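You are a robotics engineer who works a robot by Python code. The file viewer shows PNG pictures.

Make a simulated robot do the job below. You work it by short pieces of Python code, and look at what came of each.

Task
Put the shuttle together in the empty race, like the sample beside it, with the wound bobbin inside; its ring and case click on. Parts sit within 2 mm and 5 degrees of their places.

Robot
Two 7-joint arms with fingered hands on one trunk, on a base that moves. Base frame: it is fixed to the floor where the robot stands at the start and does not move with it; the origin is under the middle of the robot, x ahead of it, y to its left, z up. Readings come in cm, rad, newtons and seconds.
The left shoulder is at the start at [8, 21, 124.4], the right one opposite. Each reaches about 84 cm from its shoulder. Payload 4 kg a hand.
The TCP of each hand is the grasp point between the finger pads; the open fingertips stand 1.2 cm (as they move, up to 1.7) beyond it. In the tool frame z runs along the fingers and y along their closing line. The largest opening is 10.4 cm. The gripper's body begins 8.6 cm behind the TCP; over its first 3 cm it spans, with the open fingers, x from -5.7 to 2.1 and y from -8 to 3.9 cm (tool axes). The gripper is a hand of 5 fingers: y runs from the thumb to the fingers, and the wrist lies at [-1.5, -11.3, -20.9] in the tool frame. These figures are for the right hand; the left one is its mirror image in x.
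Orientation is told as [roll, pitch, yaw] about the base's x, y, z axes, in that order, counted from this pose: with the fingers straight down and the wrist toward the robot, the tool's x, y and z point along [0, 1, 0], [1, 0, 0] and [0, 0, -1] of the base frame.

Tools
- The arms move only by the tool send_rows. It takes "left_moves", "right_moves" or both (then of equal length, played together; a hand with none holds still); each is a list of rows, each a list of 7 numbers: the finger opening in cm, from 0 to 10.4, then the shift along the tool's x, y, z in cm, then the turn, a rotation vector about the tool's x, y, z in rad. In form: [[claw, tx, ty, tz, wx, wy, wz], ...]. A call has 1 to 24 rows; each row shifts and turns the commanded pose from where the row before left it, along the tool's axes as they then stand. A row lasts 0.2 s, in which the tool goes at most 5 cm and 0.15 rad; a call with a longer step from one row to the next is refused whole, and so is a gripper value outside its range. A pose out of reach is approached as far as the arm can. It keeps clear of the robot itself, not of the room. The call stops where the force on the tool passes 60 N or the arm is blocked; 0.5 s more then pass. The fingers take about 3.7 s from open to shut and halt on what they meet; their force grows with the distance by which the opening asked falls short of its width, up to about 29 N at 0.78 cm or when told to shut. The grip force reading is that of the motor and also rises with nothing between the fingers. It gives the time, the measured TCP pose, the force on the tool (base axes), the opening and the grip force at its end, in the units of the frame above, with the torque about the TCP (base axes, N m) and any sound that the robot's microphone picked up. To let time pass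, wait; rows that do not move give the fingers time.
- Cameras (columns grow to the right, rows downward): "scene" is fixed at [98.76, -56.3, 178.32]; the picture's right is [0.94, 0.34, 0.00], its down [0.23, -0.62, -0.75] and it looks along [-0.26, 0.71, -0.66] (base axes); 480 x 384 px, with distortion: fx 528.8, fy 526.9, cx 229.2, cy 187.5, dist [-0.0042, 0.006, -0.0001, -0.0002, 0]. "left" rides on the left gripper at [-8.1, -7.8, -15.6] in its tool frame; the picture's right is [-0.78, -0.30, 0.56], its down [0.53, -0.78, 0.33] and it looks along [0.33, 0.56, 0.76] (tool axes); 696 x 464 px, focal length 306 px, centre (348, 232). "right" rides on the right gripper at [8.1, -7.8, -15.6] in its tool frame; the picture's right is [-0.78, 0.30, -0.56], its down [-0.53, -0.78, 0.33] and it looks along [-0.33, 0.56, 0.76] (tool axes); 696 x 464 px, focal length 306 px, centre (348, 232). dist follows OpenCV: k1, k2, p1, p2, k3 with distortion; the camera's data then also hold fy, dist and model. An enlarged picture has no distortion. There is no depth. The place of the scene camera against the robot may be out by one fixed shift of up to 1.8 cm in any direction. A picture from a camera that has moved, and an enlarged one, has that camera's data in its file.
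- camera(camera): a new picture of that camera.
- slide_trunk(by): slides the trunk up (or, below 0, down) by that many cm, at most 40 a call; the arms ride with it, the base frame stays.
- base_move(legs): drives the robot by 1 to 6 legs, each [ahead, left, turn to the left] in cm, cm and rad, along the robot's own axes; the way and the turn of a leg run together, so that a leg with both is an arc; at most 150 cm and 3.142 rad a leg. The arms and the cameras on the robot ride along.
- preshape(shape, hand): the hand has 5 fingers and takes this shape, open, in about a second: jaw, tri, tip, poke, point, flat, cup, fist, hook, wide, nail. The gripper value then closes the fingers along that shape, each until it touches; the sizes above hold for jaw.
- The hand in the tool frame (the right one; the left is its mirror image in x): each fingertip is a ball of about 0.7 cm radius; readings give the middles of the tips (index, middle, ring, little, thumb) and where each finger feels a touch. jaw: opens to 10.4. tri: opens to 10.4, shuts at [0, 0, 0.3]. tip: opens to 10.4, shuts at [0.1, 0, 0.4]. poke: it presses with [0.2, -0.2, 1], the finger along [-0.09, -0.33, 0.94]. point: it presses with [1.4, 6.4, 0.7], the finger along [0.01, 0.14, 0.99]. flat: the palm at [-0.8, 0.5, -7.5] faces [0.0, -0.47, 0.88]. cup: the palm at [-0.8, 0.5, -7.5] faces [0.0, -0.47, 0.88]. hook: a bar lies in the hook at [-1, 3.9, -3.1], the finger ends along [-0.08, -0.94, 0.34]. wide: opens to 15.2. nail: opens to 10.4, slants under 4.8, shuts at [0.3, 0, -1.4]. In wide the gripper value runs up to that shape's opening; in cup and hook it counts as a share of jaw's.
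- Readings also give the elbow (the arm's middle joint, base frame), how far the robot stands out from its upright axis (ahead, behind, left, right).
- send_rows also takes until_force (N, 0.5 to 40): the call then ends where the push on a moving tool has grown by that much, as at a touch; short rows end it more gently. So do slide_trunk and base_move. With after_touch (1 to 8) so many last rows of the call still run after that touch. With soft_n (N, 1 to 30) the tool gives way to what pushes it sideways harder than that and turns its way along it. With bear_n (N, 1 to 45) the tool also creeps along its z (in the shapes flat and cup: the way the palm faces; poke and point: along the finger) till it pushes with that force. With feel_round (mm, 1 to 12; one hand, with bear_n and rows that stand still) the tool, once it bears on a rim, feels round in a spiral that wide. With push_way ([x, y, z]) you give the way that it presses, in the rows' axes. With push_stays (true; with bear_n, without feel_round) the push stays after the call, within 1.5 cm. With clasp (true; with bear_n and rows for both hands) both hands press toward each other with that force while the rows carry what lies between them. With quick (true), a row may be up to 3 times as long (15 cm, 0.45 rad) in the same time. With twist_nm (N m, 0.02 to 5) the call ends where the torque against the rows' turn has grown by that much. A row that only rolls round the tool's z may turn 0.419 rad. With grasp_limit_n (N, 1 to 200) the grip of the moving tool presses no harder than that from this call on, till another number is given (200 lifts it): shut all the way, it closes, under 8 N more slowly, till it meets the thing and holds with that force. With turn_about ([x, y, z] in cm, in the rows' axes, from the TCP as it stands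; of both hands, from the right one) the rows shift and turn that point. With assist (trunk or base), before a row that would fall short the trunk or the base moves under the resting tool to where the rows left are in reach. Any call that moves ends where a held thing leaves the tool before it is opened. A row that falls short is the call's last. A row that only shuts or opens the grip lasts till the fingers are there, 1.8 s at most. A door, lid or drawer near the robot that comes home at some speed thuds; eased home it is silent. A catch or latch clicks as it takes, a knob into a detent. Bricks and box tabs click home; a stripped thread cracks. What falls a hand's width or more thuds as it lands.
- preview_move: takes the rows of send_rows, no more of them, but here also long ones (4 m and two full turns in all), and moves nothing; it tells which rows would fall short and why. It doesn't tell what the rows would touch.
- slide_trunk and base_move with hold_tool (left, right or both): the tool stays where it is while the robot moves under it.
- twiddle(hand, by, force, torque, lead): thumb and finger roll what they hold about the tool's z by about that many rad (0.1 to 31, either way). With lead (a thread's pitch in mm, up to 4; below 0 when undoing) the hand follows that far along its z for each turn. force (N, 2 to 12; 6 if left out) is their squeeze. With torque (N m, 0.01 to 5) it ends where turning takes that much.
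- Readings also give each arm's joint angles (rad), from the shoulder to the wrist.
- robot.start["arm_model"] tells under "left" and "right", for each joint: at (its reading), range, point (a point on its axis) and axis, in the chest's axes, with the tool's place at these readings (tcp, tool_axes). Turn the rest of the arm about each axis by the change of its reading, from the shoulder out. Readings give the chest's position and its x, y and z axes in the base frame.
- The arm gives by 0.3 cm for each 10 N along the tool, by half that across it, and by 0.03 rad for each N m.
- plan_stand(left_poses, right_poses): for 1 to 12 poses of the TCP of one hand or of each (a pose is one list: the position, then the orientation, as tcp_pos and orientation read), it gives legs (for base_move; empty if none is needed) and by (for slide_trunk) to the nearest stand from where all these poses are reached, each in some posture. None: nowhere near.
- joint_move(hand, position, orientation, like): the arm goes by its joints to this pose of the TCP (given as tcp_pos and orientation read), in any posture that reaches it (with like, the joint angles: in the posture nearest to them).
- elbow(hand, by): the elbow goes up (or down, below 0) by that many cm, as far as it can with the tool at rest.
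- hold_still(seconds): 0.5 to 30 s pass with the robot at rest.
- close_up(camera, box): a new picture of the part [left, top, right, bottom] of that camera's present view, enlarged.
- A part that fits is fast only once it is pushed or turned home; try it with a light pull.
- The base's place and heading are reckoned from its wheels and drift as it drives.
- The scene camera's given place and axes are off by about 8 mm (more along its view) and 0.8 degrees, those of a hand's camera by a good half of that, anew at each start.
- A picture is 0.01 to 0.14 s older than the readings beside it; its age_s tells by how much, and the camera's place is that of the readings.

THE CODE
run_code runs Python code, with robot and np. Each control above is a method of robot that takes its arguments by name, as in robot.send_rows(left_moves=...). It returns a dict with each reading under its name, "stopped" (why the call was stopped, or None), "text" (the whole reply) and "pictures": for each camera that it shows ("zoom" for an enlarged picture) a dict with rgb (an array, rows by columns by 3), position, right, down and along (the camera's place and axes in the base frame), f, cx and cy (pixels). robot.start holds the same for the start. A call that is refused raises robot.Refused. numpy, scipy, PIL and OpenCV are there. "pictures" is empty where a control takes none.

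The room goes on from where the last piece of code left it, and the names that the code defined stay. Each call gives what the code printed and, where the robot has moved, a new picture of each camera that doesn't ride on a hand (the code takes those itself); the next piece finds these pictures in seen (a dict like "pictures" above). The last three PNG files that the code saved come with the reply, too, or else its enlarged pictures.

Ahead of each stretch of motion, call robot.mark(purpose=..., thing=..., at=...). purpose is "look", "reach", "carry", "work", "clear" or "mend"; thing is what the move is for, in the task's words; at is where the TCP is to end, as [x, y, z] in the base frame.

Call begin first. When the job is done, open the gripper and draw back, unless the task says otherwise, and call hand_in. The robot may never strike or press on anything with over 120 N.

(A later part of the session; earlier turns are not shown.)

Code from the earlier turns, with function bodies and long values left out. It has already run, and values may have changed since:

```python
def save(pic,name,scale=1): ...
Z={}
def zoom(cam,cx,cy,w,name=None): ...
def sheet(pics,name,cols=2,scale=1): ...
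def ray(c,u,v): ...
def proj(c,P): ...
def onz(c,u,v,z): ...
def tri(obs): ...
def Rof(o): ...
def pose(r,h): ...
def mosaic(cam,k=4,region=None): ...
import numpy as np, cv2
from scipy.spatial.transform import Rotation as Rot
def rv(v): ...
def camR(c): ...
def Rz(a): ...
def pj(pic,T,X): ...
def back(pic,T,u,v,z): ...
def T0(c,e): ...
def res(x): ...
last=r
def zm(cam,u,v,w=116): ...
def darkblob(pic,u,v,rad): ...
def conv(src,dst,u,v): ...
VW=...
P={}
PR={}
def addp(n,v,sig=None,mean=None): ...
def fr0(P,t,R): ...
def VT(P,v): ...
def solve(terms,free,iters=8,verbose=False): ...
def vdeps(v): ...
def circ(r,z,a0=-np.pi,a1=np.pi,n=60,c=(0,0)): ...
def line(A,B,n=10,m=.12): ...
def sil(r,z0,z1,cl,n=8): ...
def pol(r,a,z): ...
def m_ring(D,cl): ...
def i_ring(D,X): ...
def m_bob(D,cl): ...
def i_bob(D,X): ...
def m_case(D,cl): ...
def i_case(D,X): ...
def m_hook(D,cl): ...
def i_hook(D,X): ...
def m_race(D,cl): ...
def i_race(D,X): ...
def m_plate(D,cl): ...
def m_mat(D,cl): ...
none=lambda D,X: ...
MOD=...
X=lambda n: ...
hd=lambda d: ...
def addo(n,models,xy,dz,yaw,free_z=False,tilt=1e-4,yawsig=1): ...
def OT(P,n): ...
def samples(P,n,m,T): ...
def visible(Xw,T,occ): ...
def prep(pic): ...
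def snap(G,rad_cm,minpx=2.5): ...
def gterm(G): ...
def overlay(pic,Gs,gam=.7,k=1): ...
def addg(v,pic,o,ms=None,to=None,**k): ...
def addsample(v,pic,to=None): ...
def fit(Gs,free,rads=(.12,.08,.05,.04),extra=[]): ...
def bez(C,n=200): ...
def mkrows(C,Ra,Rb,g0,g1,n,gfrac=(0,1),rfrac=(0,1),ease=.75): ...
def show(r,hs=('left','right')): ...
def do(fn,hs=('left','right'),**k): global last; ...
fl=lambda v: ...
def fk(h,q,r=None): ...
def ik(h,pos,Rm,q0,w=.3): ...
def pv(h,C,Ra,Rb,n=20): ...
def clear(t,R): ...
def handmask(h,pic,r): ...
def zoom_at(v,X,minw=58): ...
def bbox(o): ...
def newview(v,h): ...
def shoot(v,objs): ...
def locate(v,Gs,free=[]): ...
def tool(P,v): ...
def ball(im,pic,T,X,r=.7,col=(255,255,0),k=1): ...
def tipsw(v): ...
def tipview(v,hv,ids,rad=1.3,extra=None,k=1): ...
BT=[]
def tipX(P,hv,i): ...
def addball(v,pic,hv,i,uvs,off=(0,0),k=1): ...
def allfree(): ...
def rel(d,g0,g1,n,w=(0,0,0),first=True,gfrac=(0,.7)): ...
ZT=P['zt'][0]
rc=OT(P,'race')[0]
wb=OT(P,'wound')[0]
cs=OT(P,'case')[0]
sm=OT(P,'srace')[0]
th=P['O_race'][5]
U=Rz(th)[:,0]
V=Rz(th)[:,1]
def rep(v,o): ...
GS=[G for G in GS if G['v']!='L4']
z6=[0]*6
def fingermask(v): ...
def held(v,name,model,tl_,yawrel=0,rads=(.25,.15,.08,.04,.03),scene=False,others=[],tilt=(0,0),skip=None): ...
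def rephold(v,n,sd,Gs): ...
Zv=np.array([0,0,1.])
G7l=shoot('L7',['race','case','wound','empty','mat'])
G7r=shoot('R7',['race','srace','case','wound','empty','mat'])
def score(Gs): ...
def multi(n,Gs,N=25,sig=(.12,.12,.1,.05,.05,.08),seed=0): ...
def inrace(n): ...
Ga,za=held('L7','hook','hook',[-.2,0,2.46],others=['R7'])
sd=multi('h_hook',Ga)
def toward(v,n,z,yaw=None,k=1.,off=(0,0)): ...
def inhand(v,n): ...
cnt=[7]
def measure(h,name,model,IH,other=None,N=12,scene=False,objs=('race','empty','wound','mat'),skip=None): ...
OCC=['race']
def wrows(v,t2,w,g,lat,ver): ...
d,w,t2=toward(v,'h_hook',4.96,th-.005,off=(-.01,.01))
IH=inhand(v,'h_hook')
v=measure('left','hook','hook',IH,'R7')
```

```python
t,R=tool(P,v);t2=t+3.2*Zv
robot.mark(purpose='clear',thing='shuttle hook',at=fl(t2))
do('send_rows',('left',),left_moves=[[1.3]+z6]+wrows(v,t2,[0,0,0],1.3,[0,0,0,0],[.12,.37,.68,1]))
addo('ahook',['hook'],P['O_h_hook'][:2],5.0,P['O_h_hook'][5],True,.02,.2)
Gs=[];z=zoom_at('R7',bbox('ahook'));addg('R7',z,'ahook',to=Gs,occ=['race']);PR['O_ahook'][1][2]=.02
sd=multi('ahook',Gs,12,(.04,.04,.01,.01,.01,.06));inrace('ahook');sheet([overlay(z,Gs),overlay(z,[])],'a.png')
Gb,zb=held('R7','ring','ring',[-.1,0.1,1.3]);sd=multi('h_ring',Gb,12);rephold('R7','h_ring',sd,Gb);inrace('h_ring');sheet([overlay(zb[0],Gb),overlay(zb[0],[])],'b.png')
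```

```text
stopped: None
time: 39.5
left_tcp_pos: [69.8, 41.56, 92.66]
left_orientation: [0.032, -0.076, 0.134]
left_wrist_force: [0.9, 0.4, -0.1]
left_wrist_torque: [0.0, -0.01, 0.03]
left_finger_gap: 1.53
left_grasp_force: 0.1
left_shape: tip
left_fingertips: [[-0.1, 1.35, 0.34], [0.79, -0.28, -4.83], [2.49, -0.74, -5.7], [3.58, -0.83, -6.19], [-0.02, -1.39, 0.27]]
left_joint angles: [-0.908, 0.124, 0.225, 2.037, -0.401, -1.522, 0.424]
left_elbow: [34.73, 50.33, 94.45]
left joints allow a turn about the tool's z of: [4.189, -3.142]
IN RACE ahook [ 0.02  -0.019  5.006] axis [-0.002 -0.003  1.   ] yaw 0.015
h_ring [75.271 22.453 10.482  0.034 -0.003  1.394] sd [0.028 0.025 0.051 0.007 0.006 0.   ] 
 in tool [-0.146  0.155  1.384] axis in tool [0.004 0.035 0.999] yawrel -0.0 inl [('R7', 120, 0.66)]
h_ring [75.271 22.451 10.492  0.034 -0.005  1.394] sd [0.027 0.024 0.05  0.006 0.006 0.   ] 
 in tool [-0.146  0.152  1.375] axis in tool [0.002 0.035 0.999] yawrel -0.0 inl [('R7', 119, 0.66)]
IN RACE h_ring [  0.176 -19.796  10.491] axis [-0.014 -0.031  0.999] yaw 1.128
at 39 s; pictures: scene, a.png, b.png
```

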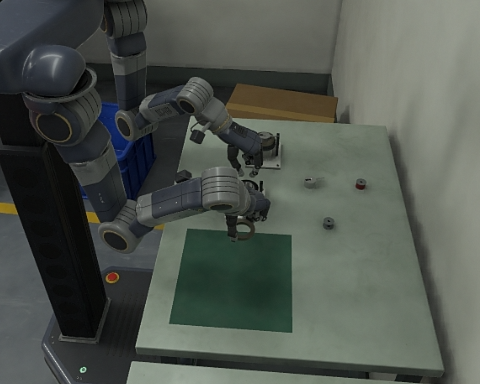

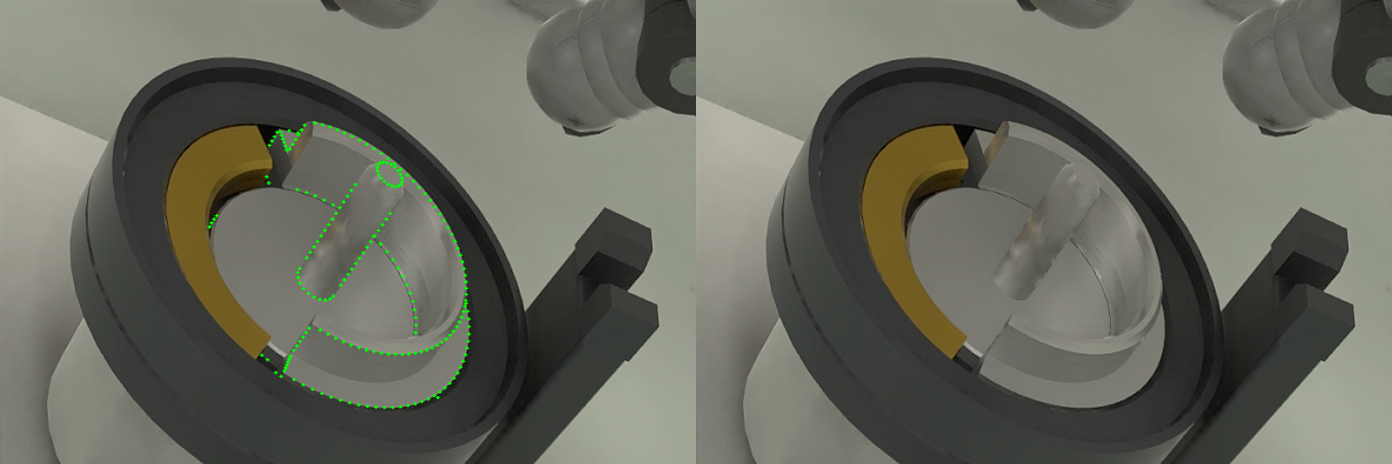

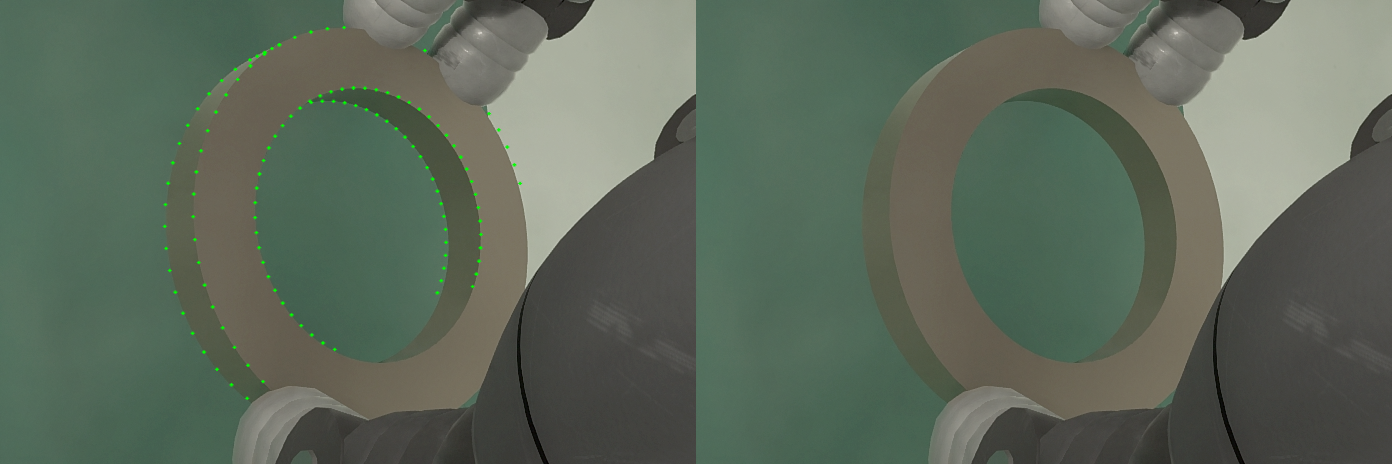

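```python
def m_ring(D,cl):
    Ro,Ri,h,zo,zi=D; return dict(ot=circ(Ro,h,n=100),it=circ(Ri,h,n=80),ob=circ(Ro,zo,n=100),ib=circ(Ri,zi,n=80),s=sil(Ro,zo,h,cl,4))
def i_ring(D,X):
    r=np.hypot(X[...,0],X[...,1]);z=X[...,2];return (r<D[0]-.01)&(r>D[1]+.01)&(z>.01+np.where(r>2.4,D[3],D[4]))&(z<D[2]-.01)
MOD['ring']=(m_ring,i_ring);addp('D_ring',[2.9,1.95,.91,0.02,0.02],.1)
GS+=G7l+G7r
sd,c=fit(GS+Gb,allfree()+['O_h_ring'],(.05,.04,.03,.025),BT)
for n in sd:
    if n[0] in 'DEz' or n in('O_sring','O_scase','O_race'):print(n,P[n])
def refresh():
    global ZT,rc,wb,cs,sm,th,U,V
    ZT=P['zt'][0];rc=OT(P,'race')[0];wb=OT(P,'wound')[0];cs=OT(P,'case')[0];sm=OT(P,'srace')[0];th=P['O_race'][5];U=Rz(th)[:,0];V=Rz(th)[:,1]
refresh();rephold('R7','h_ring',sd,Gb)
sd=multi('ahook',Gs,6,(.04,.04,.01,.01,.01,.06));inrace('ahook')
sheet([overlay(zb[0],Gb),overlay(VW['R4']['z']['ring'],GS),overlay(VW['R3']['z']['ring'],GS),overlay(Z['c'],GS)],'a.png')
tl,Rl=pose(last,'left');tr,Rr=tool(P,'R7')
yb=th-.3;gl=wb+4.2*Zv
d,w,gr=toward('R7','h_ring',8.15);IHr=inhand('R7','h_ring');print(gr,w)
CL=[tl,tl+2*Zv+6*U+6*V,gl+7*Zv-4*U,gl];CR=[tr,gr+3*Zv-6*V,gr+2.5*Zv,gr]
rowsL=mkrows(CL,Rl,Rof([0,0,yb]),1.3,4.0,14);rowsR=mkrows(CR,Rr,Rr@rv(w),4.6,4.6,13)
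rowsL=rowsL+[[4.0]+z6]*4;rowsR=[[4.6]+z6]*5+rowsR
print(robot.preview_move(left_moves=rowsL,right_moves=rowsR)['text'])
```

```text
E_scene [ 0.595 -0.291  0.916 -0.008  0.009 -0.001]
E_left [-0.148  0.536  0.334 -0.007 -0.003  0.002]
E_right [-0.121 -0.2    0.373  0.003 -0.003  0.   ]
D_ring [ 2.902  1.964  0.877 -0.038 -0.037]
D_bob [1.353 1.788 0.33  0.126]
D_case [1.571 2.094 0.342 4.083 0.245 2.065 0.458 1.438 0.298 2.213]
D_hook [2.283 0.641 1.883 1.28  1.595 0.288 1.885 0.29  2.546 0.189]
D_race [3.198 5.871 2.983 5.585 2.332 1.73  1.12  4.274 3.405 4.187 0.896 7.777 2.336 4.989 0.498 3.045]
D_plate [4.201 5.201 1.053 0.18 ]
D_mat [13.    14.005]
zt [82.003]
O_race [69.881 41.477  0.     0.    -0.     0.266]
O_sring [68.223 62.803  5.69  -0.    -0.     0.   ]
O_scase [68.222 62.804  5.323 -0.    -0.     0.267]
h_ring [75.259 22.427 10.476  0.035 -0.001  1.394] sd [0.04  0.037 0.048 0.006 0.005 0.   ] 
 in tool [-0.16   0.174  1.37 ] axis in tool [0.006 0.034 0.999] yawrel -0.0 inl [('R7', 169, 0.64)]
IN RACE ahook [ 0.015 -0.029  5.005] axis [-0.002 -0.003  1.   ] yaw 0.015
[69.693 41.382 91.527] [ 0.035 -0.005 -0.   ]
every row is in reach
left fingertips at the last pose, as now bent (base frame): [[98.5, 59.0, 85.7], [96.9, 59.9, 90.9], [96.5, 61.6, 91.7], [96.5, 62.7, 92.3], [95.8, 59.1, 85.8]]
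right fingertips at the last pose, as now bent (base frame): [[69.5, 44.6, 91.1], [71.2, 44.3, 91.1], [72.1, 40.6, 98.2], [73.3, 40.3, 98.6], [69.2, 38.0, 91.4]]
at 39 s; pictures: scene, a.png
```

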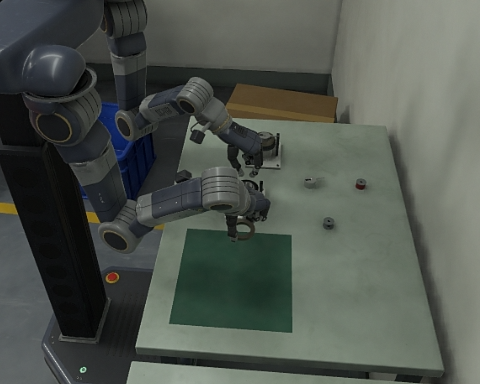

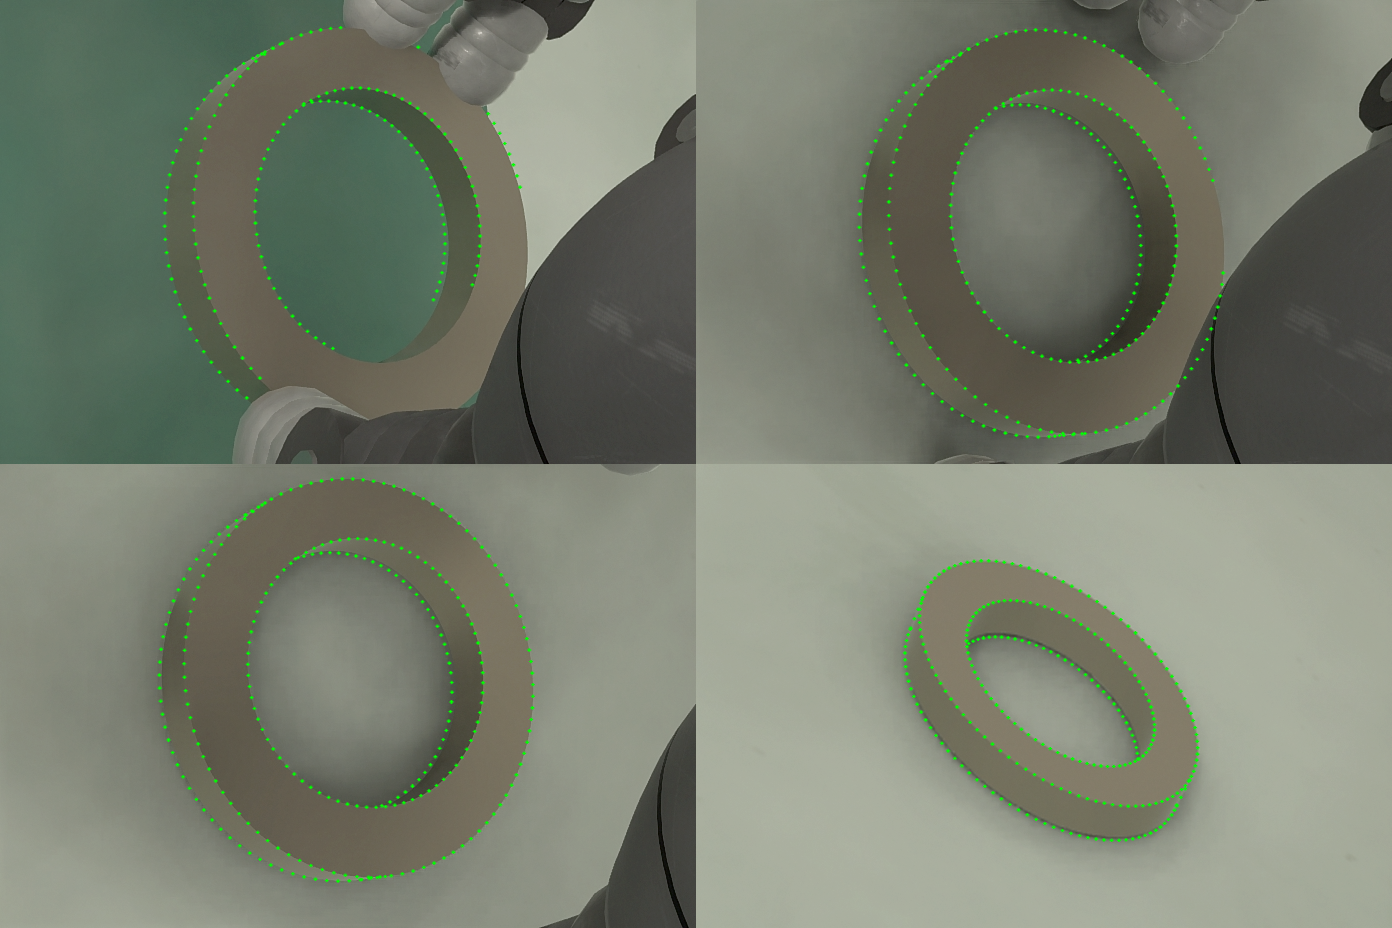

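```python
addp('D_ring',[2.902,1.964,.89,0.06,0.06],[.002,.002,.002,.1,.1]);P['O_sring'][2]-=.013
sd,c=fit(Gb,['O_h_ring','D_ring'],(.06,.04,.03,.025));print(P['D_ring']);rephold('R7','h_ring',sd,Gb)
d,w,gr=toward('R7','h_ring',8.1);IHr=inhand('R7','h_ring');print(gr,w)
CR=[tr,gr+3*Zv-6*V,gr+2.5*Zv,gr];rowsR=[[4.6]+z6]*5+mkrows(CR,Rr,Rr@rv(w),4.6,4.6,13)
robot.mark(purpose='carry',thing='ring (right hand), while the left hand reaches for the wound bobbin',at=fl(gr))
do('send_rows',left_moves=rowsL,right_moves=rowsR)
OCC=['race','ahook']
vr=measure('right','ring','ring',IHr,objs=('race','srace','case','empty'))
sheet([newview('Lb','left'),VW[vr]['pic']],'b.png')
```

```text
[2.902 1.964 0.89  0.069 0.09 ]
h_ring [75.141 22.311 10.659  0.01   0.013  1.394] sd [0.03  0.025 0.051 0.005 0.005 0.   ] 
 in tool [-0.065  0.04   1.187] axis in tool [0.016 0.007 1.   ] yawrel -0.0 inl [('R7', 177, 0.99)]
[69.793 41.461 91.289] [ 0.008 -0.015 -0.   ]
stopped: None
time: 43.5
left_tcp_pos: [97.08, 59.13, 86.1]
left_orientation: [-0.002, 0.0, -0.038]
left_wrist_force: [-0.1, -0.6, -0.1]
left_wrist_torque: [-0.07, -0.04, -0.03]
left_finger_gap: 4.04
left_grasp_force: 0.0
left_shape: tip
left_fingertips: [[-0.03, 2.61, 0.45], [0.8, -0.4, -4.66], [2.49, -0.74, -5.7], [3.59, -0.88, -6.24], [0.03, -2.72, 0.26]]
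left_joint angles: [-0.216, 0.951, 0.408, 0.656, -0.089, -0.958, -0.403]
left_elbow: [57.23, 52.02, 105.54]
right_tcp_pos: [69.82, 41.44, 91.48]
right_orientation: [-0.012, 0.0, 1.394]
right_wrist_force: [-0.1, 0.1, 0.0]
right_wrist_torque: [0.02, 0.03, 0.0]
right_finger_gap: 5.05
right_grasp_force: 12.2
right_shape: tri
right_fingertips: [[0.8, 3.29, 0.42], [-0.88, 3.3, 0.37], [-2.58, -0.33, -6.67], [-3.71, -0.53, -7.04], [0.02, -3.28, 0.31]]
right_touch: [[0.67, 2.86, 0.42], [-0.7, 2.87, 0.4], -, -, [-0.02, -2.78, 0.37]]
right_joint angles: [-0.326, 0.278, -0.089, 1.845, 0.419, -1.592, -0.595]
right_elbow: [49.98, 14.3, 95.04]
left joints allow a turn about the tool's z of: [0.524, -1.047]
right joints allow a turn about the tool's z of: [1.745, -2.618]
R10 [-0.022  0.195 -0.023  0.001 -0.002  0.   ] n 889 med 0.44 inl 0.83
h_ring [69.934 41.551  8.123  0.01   0.002  1.394] sd [0.023 0.02  0.042 0.005 0.004 0.   ] 
 in tool [-0.079  0.004  1.197] axis in tool [0.017 0.011 1.   ] yawrel -0.0 inl [('R10', 173, 0.98)]
IN RACE h_ring [0.071 0.057 8.123] axis [-0.001 -0.01   1.   ] yaw 1.128
at 44 s; pictures: scene, a.png, b.png
```

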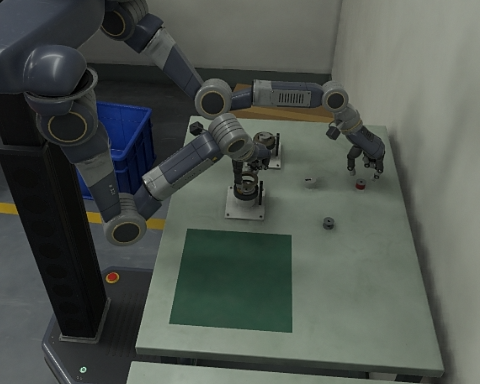

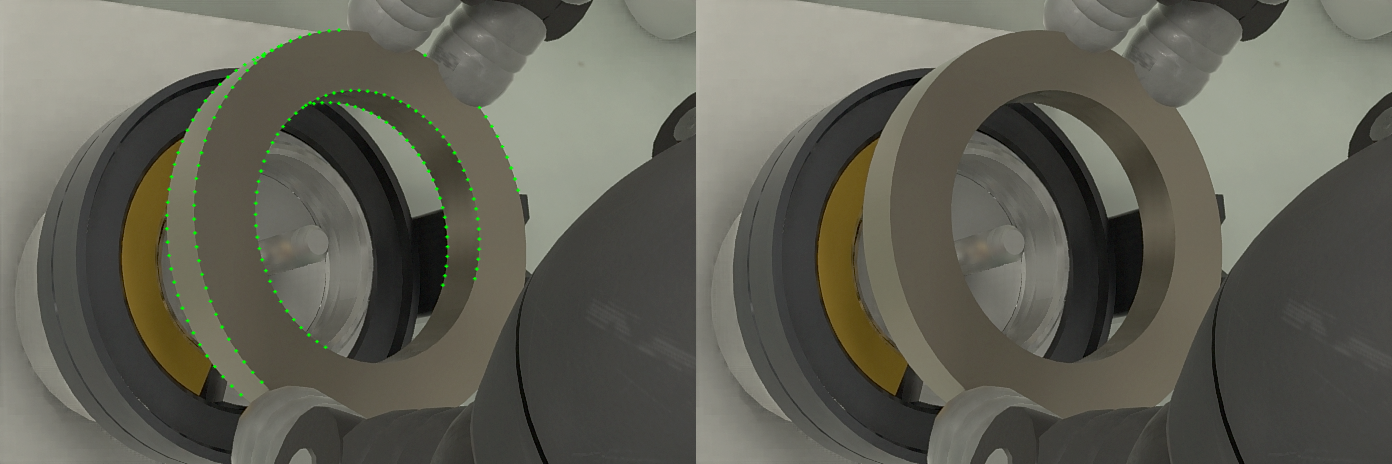

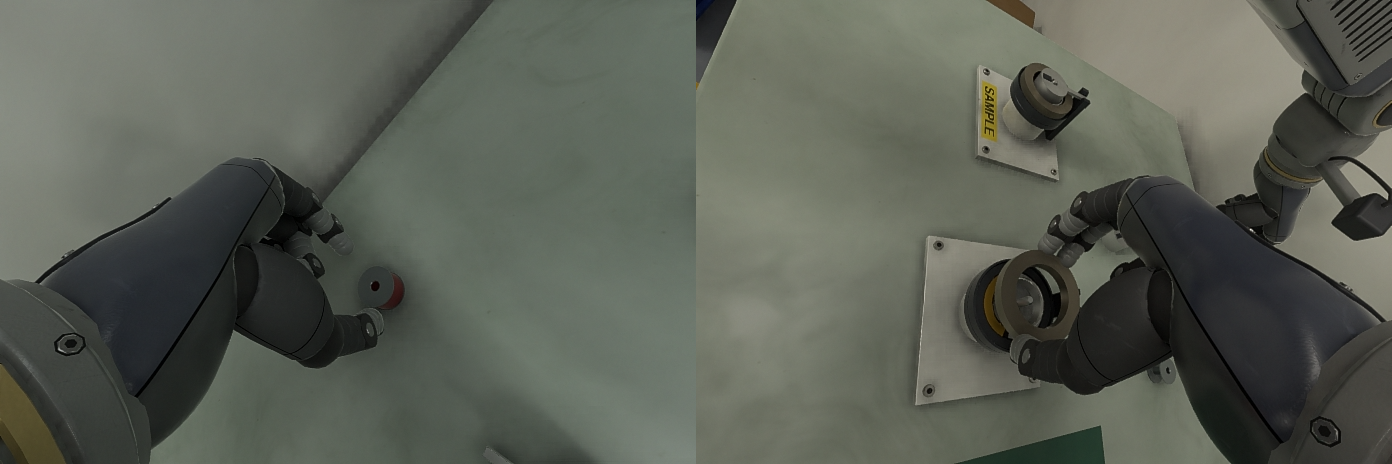

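```python
def measure(h,name,model,IH,other=None,N=10,scene=False,objs=('race','empty','wound','mat'),skip=None):
    cnt[0]+=1;v=h[0].upper()+str(cnt[0]);newview(v,h);fingermask(v);G=shoot(v,objs);n='h_'+name
    def init():
        t,R=tool(P,v);X=t+R@IH[0];Ro=R@IH[1];a=np.cross(Zv,Ro[:,2]);yaw=Rot.from_matrix(rv(-a)@Ro).as_rotvec()[2]
        addo(n,[model],X,X[2]-P['zt'][0],yaw,True,.06,.2 if model in('hook','case') else 1e-4);P['O_'+n][3:5]=a[:2];PR['O_'+n][0][3:5]=a[:2];PR['O_'+n][1][:3]=.3
    init()
    for g in G:
        if g['o']=='race': g['occ']=OCC+[n]
    locate(v,G);VW[v]['G']=G;init()
    Gs=[];zs=[]
    for vv in [v]+([other] if other else [])+(['S'] if scene else []):
        z=zoom_at(vv,bbox(n),32 if vv=='S' else 58);addg(vv,z,n,to=Gs,occ=OCC,skip=skip);zs.append(z)
    sd=multi(n,Gs,N,sig=(.08,.08,.08,.03,.03,.06));rephold(v,n,sd,Gs);inrace(n);VW[v]['H']=Gs
    sheet([overlay(z,Gs) for z in zs[:2]]+[overlay(z,[]) for z in zs[:2]],'a.png');return v
vr=measure('right','ring','ring',IHr,objs=('race','srace'),scene=True)
d,w,t2=toward(vr,'h_ring',6.45,off=(.01,-.015));print(d,w,t2);IHr=inhand(vr,'h_ring')
if np.abs(d[:2]).max()<.25 and np.abs(w).max()<.04:
    robot.mark(purpose='carry',thing='ring',at=fl(t2-.8*Zv))
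    do('send_rows',('right',),right_moves=wrows(vr,t2,w,4.6,[.5,1,1,1],[.2,.52,.83,1]),until_force=4)
    vr=measure('right','ring','ring',IHr,objs=('race','srace'),scene=True)
```

```text
R11 [-0.011  0.188 -0.033  0.002 -0.001  0.   ] n 815 med 0.47 inl 0.85
h_ring [69.934 41.543  8.119  0.008  0.002  1.394] sd [0.004 0.005 0.006 0.002 0.002 0.   ] 
 in tool [-0.075 -0.006  1.191] axis in tool [0.016 0.008 1.   ] yawrel -0.0 inl [('R11', 173, 0.97), ('S', 185, 0.91)]
IN RACE h_ring [0.068 0.05  8.119] axis [ 0.    -0.008  1.   ] yaw 1.128
[ 0.05  -0.073  1.669] [ 0.008 -0.004 -0.   ] [69.805 41.498 89.642]
stopped: None
time: 44.7
right_tcp_pos: [69.79, 41.26, 89.77]
right_orientation: [-0.015, 0.01, 1.393]
right_wrist_force: [-1.5, -0.3, -0.9]
right_wrist_torque: [-0.01, 0.0, -0.02]
right_finger_gap: 5.05
right_grasp_force: 11.4
right_shape: tri
right_fingertips: [[0.8, 3.29, 0.42], [-0.88, 3.3, 0.37], [-2.58, -0.33, -6.67], [-3.71, -0.53, -7.04], [0.02, -3.28, 0.31]]
right_touch: [[0.65, 2.82, 0.39], [-0.74, 2.81, 0.4], -, -, [0.05, -2.81, 0.39]]
right_joint angles: [-0.325, 0.246, -0.093, 1.824, 0.408, -1.548, -0.616]
right_elbow: [49.15, 13.77, 94.85]
right joints allow a turn about the tool's z of: [1.745, -2.443]
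R12 [ 0.042  0.123 -0.066  0.001 -0.     0.   ] n 655 med 0.48 inl 0.87
h_ring [69.881 41.416  6.527 -0.001  0.001  1.393] sd [0.004 0.005 0.006 0.002 0.002 0.   ] 
 in tool [-0.075 -0.003  1.198] axis in tool [0.016 0.008 1.   ] yawrel -0.0 inl [('R12', 174, 0.97), ('S', 183, 0.83)]
IN RACE h_ring [-0.016 -0.059  6.526] axis [0.001 0.    1.   ] yaw 1.128
at 45 s; pictures: scene, a.png
```

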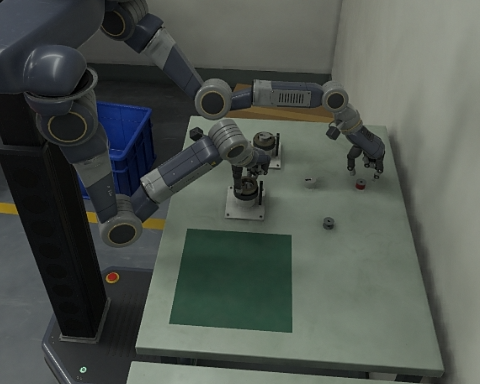

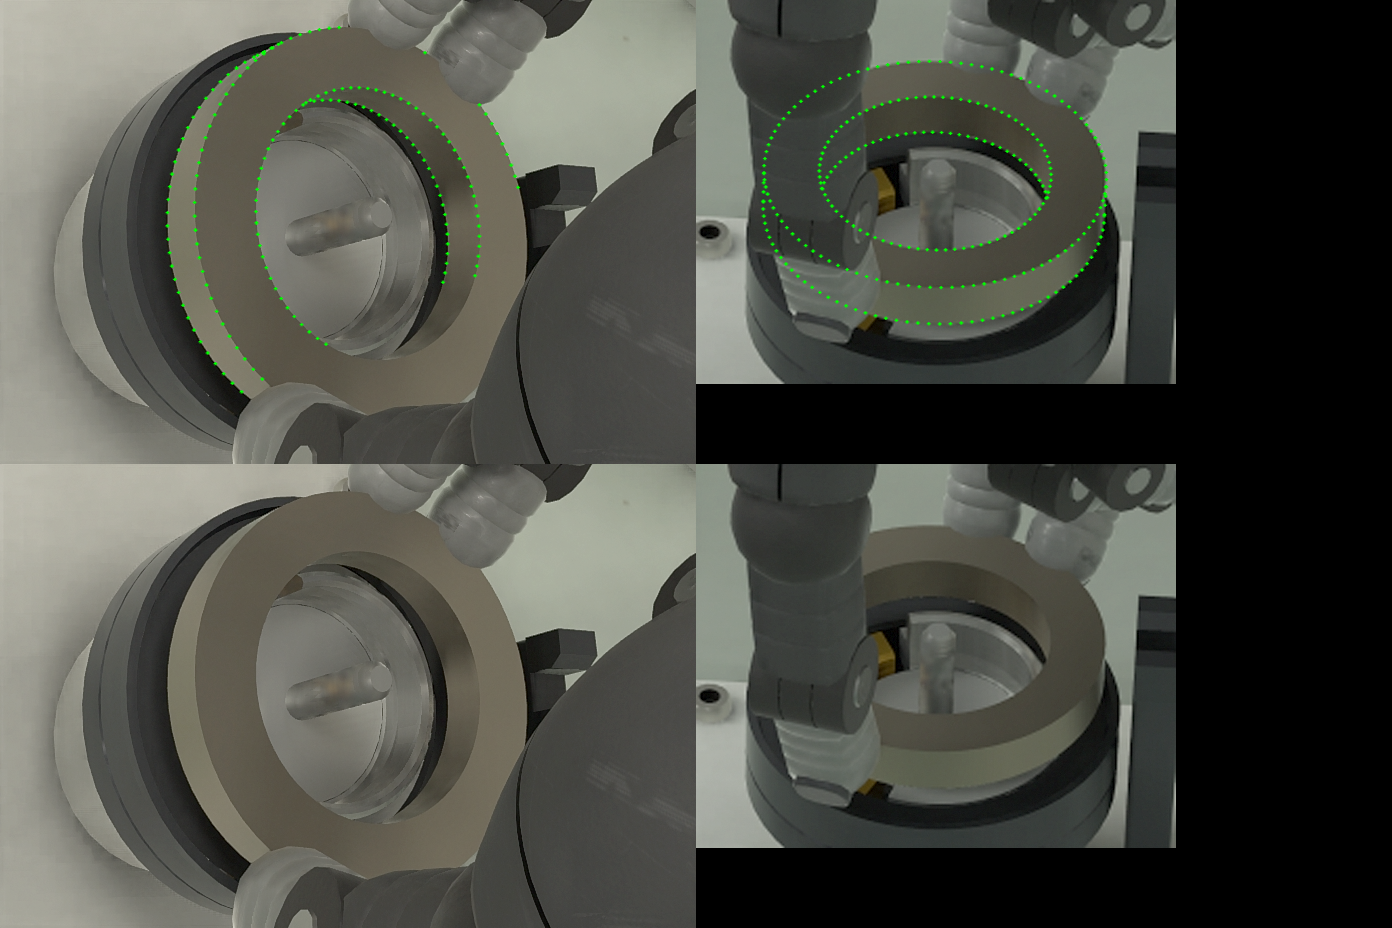

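```python
d,w,t2=toward(vr,'h_ring',5.5,off=(.015,-.005));print(d,w,t2);IHr=inhand(vr,'h_ring')
robot.mark(purpose='carry',thing='ring',at=fl(t2))
do('send_rows',('right',),right_moves=wrows(vr,t2,[0,0,0],4.6,[.8,1,1,1,1,1,1],[.12,.3,.48,.64,.78,.9,1]),until_force=6)
vr=measure('right','ring','ring',IHr,objs=('race','srace'),scene=True)
```

```text
[0.011 0.071 1.026] [-0.001 -0.001  0.   ] [69.806 41.506 88.699]
stopped: stopped in row 7 (right hand): the force on the tool changed by as much as was asked; the commanded pose now lies on the row's line, as far along as the tool got
time: 46.9
right_tcp_pos: [69.67, 41.32, 88.92]
right_orientation: [-0.019, 0.017, 1.394]
right_wrist_force: [-0.6, 0.2, -0.2]
right_wrist_torque: [0.02, -0.06, -0.01]
right_finger_gap: 5.05
right_grasp_force: 11.8
right_shape: tri
right_fingertips: [[0.8, 3.29, 0.42], [-0.88, 3.3, 0.37], [-2.58, -0.33, -6.67], [-3.71, -0.53, -7.04], [0.02, -3.28, 0.31]]
right_touch: [[0.66, 2.84, 0.39], [-0.7, 2.94, 0.6], -, -, [-0.03, -2.79, 0.38]]
right_joint angles: [-0.328, 0.236, -0.098, 1.808, 0.4, -1.525, -0.621]
right_elbow: [48.99, 13.79, 94.81]
right joints allow a turn about the tool's z of: [1.745, -2.443]
heard: snap
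stopped in row 7 (right hand): the force on the tool changed by as much as was asked; the commanded pose now lies on the row's line, as far along as the tool got
R13 [ 0.024  0.02  -0.139  0.001  0.001  0.   ] n 637 med 0.48 inl 0.88
h_ring [69.876 41.473  5.695 -0.002 -0.001  1.393] sd [0.004 0.006 0.006 0.002 0.002 0.   ] 
 in tool [-0.071 -0.015  1.205] axis in tool [0.018 0.014 1.   ] yawrel -0.0 inl [('R13', 148, 0.97), ('S', 166, 0.88)]
IN RACE h_ring [-0.006 -0.003  5.695] axis [-0.     0.002  1.   ] yaw 1.127
at 47 s; pictures: scene, a.png
```

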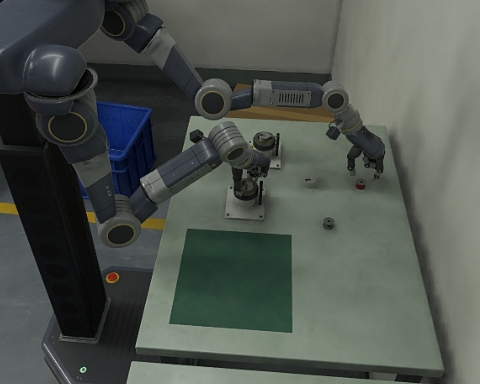

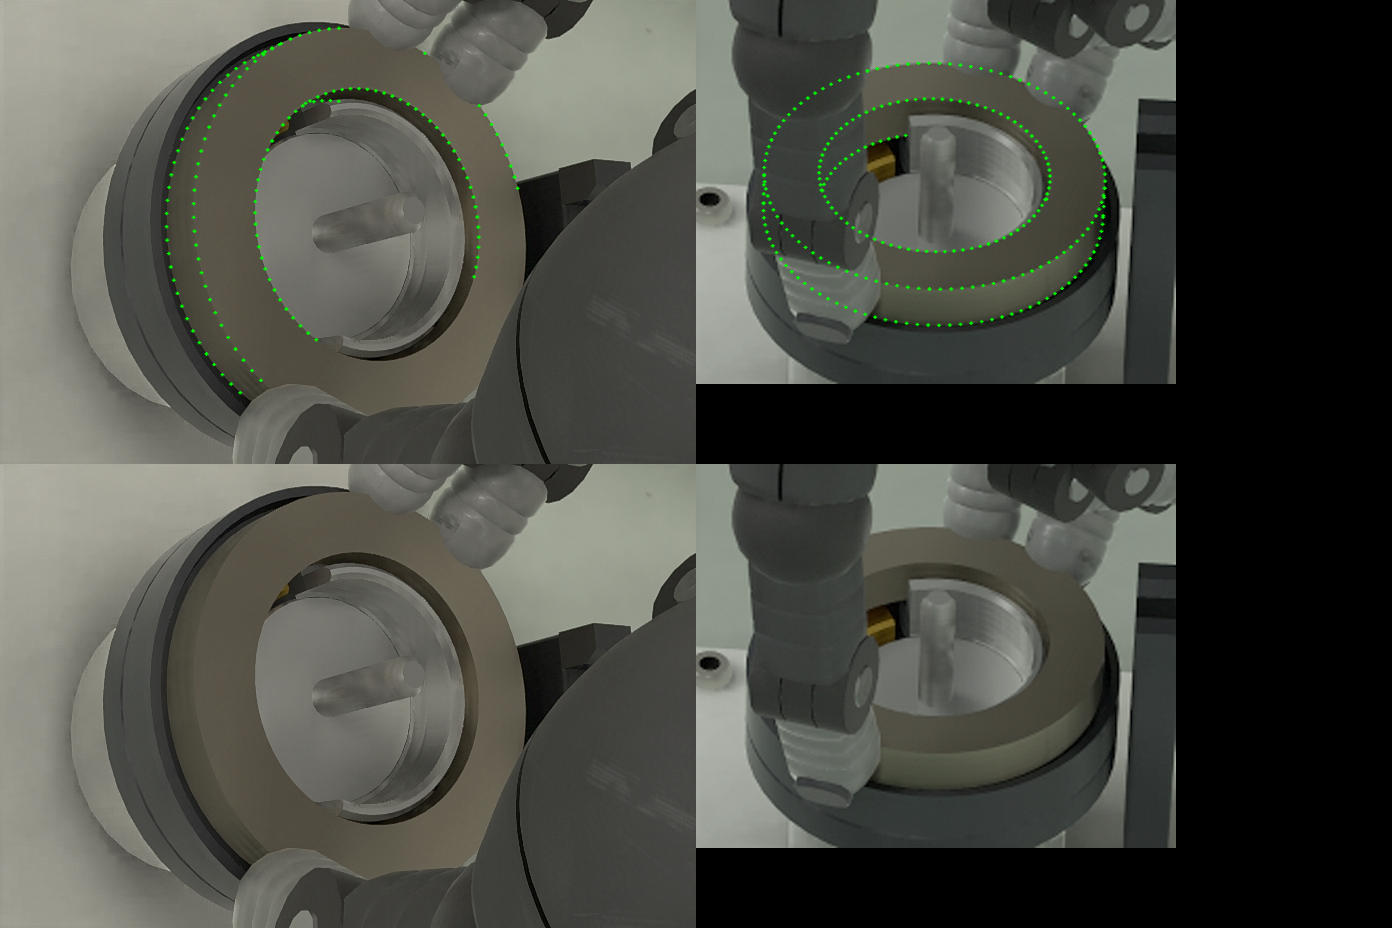

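```python
t,R=tool(P,vr);IHr=inhand(vr,'h_ring')
robot.mark(purpose='work',thing='ring',at=fl(t+.16*Zv))
do('send_rows',('right',),right_moves=wrows(vr,t+.16*Zv,[0,0,0],4.6,[0,0],[.5,1])+[[4.6]+z6]*3,until_force=4)
vr=measure('right','ring','ring',IHr,objs=('race','srace'),scene=True,N=5)
```

```text
stopped: None
time: 48.3
right_tcp_pos: [69.67, 41.3, 88.97]
right_orientation: [-0.019, 0.019, 1.394]
right_wrist_force: [0.1, 0.8, -4.4]
right_mean force: [-0.07, 1.17, -3.13]
right_wrist_torque: [-0.04, 0.0, 0.02]
right_finger_gap: 5.0
right_grasp_force: 12.0
right_shape: tri
right_fingertips: [[0.8, 3.29, 0.42], [-0.88, 3.3, 0.37], [-2.58, -0.33, -6.67], [-3.71, -0.53, -7.04], [0.02, -3.28, 0.31]]
right_touch: [[0.77, 2.84, 0.41], [-0.7, 2.89, 0.61], -, -, [-0.05, -2.8, 0.45]]
right_joint angles: [-0.328, 0.239, -0.098, 1.81, 0.398, -1.529, -0.62]
right_elbow: [48.88, 13.73, 94.62]
right joints allow a turn about the tool's z of: [1.745, -2.443]
R14 [-0.001  0.177 -0.063  0.001  0.    -0.001] n 641 med 0.47 inl 0.88
h_ring [69.874 41.473  5.694 -0.002 -0.     1.393] sd [0.004 0.006 0.006 0.002 0.003 0.   ] 
 in tool [-0.073 -0.001  1.251] axis in tool [0.018 0.016 1.   ] yawrel -0.0 inl [('R14', 149, 0.98), ('S', 165, 0.87)]
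IN RACE h_ring [-0.008 -0.002  5.694] axis [0.    0.002 1.   ] yaw 1.127
at 48 s; pictures: scene, a.png
```

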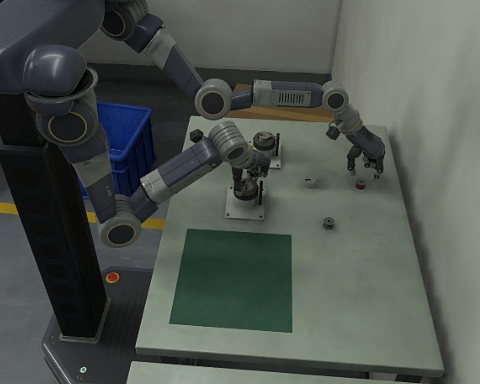

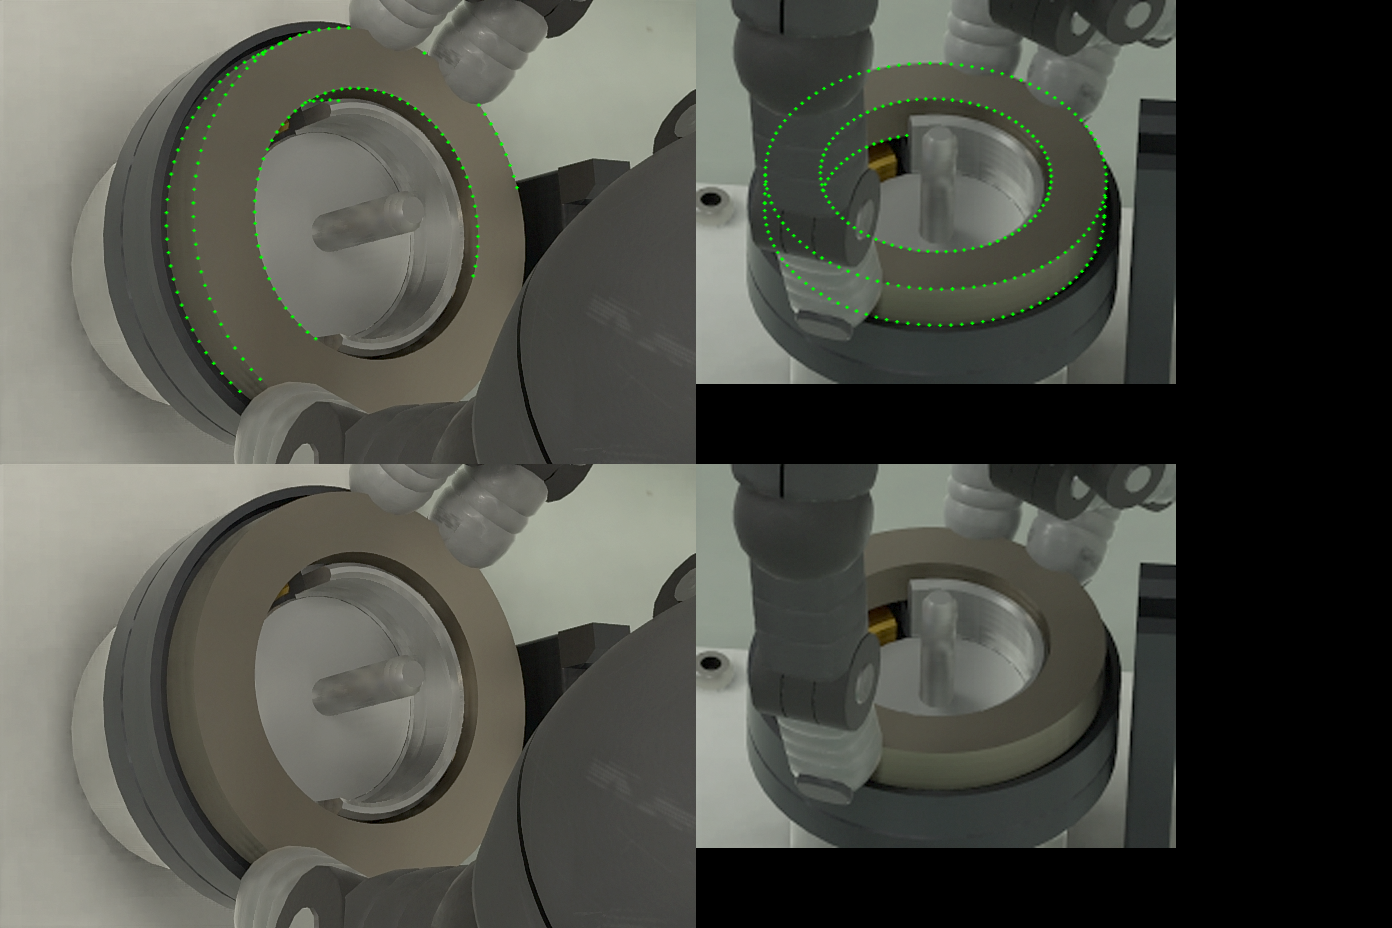

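```python
addo('aring',['ring'],P['O_h_ring'][:2],P['O_h_ring'][2],0,True,yawsig=1e-4);OCC=['race','ahook','aring']
def checkhook(views,occ=['race','aring']):
    Gs=[];zs=[]
    for vv in views: z=zoom_at(vv,bbox('ahook'),32 if vv=='S' else 58);addg(vv,z,'ahook',to=Gs,occ=occ);zs.append(z)
    multi('ahook',Gs,8,(.04,.04,.01,.01,.01,.06));inrace('ahook');sheet([overlay(z,Gs) for z in zs],'c.png')
checkhook([vr,'S'])
newview('Lb','left');fingermask('Lb');G=shoot('Lb',['wound']);G[0]['skip']=['b'];locate('Lb',G);rep('Lb','wound')
t,R=tool(P,'Lb');dl=R.T@(wb+1.84*Zv-t)+[0,.04,0];print(dl)
tr,Rr=tool(P,vr);gr=rc-6*U-21*V+9.5*Zv
CR=[tr,tr+6*Zv,tr+7*Zv-1*V,gr+3*Zv+6*V+2*U,gr];print(((bez(CR,11)-rc)@Rz(th)).round(1))
rowsR=[[6.8]+z6]+mkrows(CR,Rr,Rof([0,0,th+.95]),6.8,6.8,13,rfrac=(.3,1))
rowsL=[[4.0]+z6]*6+rel(dl,4,4,8)
pvw=robot.preview_move(left_moves=rowsL,right_moves=rowsR)['text'];print(pvw)
if pvw.startswith('every') and np.abs(dl[:2]).max()<.5:
    robot.mark(purpose='clear',thing='ring (right hand), while the left hand reaches for the wound bobbin',at=fl(gr))
    do('send_rows',left_moves=rowsL,right_moves=rowsR)
    newview('Lb2','left');fingermask('Lb2');G=shoot('Lb2',['wound']);G[0]['skip']=['b'];locate('Lb2',G);rep('Lb2','wound')
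    _,a=tipview('Lb2','Lb2',[0,4],extra=bbox('wound'));_,b=tipview('S','Lb2',[0,4],extra=bbox('wound'));sheet([a,b],'a.png')
```

```text
IN RACE ahook [ 0.036 -0.009  4.997] axis [0.002 0.    1.   ] yaw 0.008
Lb [-0.019 -0.041  0.102  0.    -0.    -0.   ] n 97 med 0.16 inl 0.95
Lb [97.187 59.131 86.145] [-0.002  0.002 -0.037] wound in tool [-0.138 -0.074  4.143] 
 tips in part [[ 2.693  0.014  3.688]
 [-0.275  0.963  8.802]
 [-2.631  0.272  3.887]]
[-0.141 -0.037  2.303]
[[ -0.1   0.1   6.9]
 [ -0.1  -0.    9.1]
 [ -0.2  -0.5  10.6]
 [ -0.4  -1.5  11.7]
 [ -0.8  -3.1  12.4]
 [ -1.4  -5.4  12.6]
 [ -2.2  -8.2  12.5]
 [ -3.1 -11.5  12.2]
 [ -4.1 -14.9  11.5]
 [ -5.1 -18.2  10.6]
 [ -6.  -21.    9.5]]
every row is in reach
left fingertips at the last pose, as now bent (base frame): [[99.8, 58.9, 83.4], [96.7, 59.9, 88.5], [96.5, 61.6, 89.4], [96.3, 62.7, 90.0], [94.4, 59.1, 83.5]]
right fingertips at the last pose, as now bent (base frame): [[70.0, 22.8, 91.1], [71.6, 22.2, 91.1], [71.8, 18.1, 98.1], [72.9, 17.6, 98.5], [68.5, 16.3, 91.2]]
stopped: None
time: 52.3
left_tcp_pos: [96.94, 59.04, 83.82]
left_orientation: [-0.002, 0.0, -0.038]
left_wrist_force: [0.9, 0.3, 0.6]
left_wrist_torque: [0.01, 0.02, 0.0]
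left_finger_gap: 4.04
left_grasp_force: 0.0
left_shape: tip
left_fingertips: [[-0.03, 2.61, 0.45], [0.8, -0.4, -4.66], [2.49, -0.74, -5.7], [3.59, -0.88, -6.24], [0.03, -2.72, 0.26]]
left_joint angles: [-0.208, 0.941, 0.407, 0.59, -0.082, -0.887, -0.408]
left_elbow: [56.67, 51.95, 105.26]
right_tcp_pos: [69.52, 19.38, 91.63]
right_orientation: [0.0, -0.007, 1.216]
right_wrist_force: [0.7, 0.1, -1.2]
right_wrist_torque: [0.02, -0.01, -0.01]
right_finger_gap: 6.99
right_grasp_force: 0.1
right_shape: tri
right_fingertips: [[0.83, 4.08, 0.36], [-0.9, 4.11, 0.39], [-2.53, -0.73, -5.52], [-3.6, -0.8, -6.23], [0.02, -4.24, 0.42]]
right_joint angles: [0.136, 0.017, 0.262, 2.136, 0.674, -1.902, -1.044]
right_elbow: [42.88, 11.42, 94.32]
left joints allow a turn about the tool's z of: [0.524, -1.047]
right joints allow a turn about the tool's z of: [1.92, -0.175]
Lb2 [-0.029 -0.013  0.086  0.    -0.     0.   ] n 87 med 0.1 inl 0.98
Lb2 [97.153 58.903 83.894] [-0.001  0.001 -0.036] wound in tool [ 0.088 -0.053  1.891] 
 tips in part [[ 2.659 -0.211  1.438]
 [-0.312  0.733  6.551]
 [-2.665  0.04   1.635]]
at 52 s; pictures: scene, c.png, a.png
```

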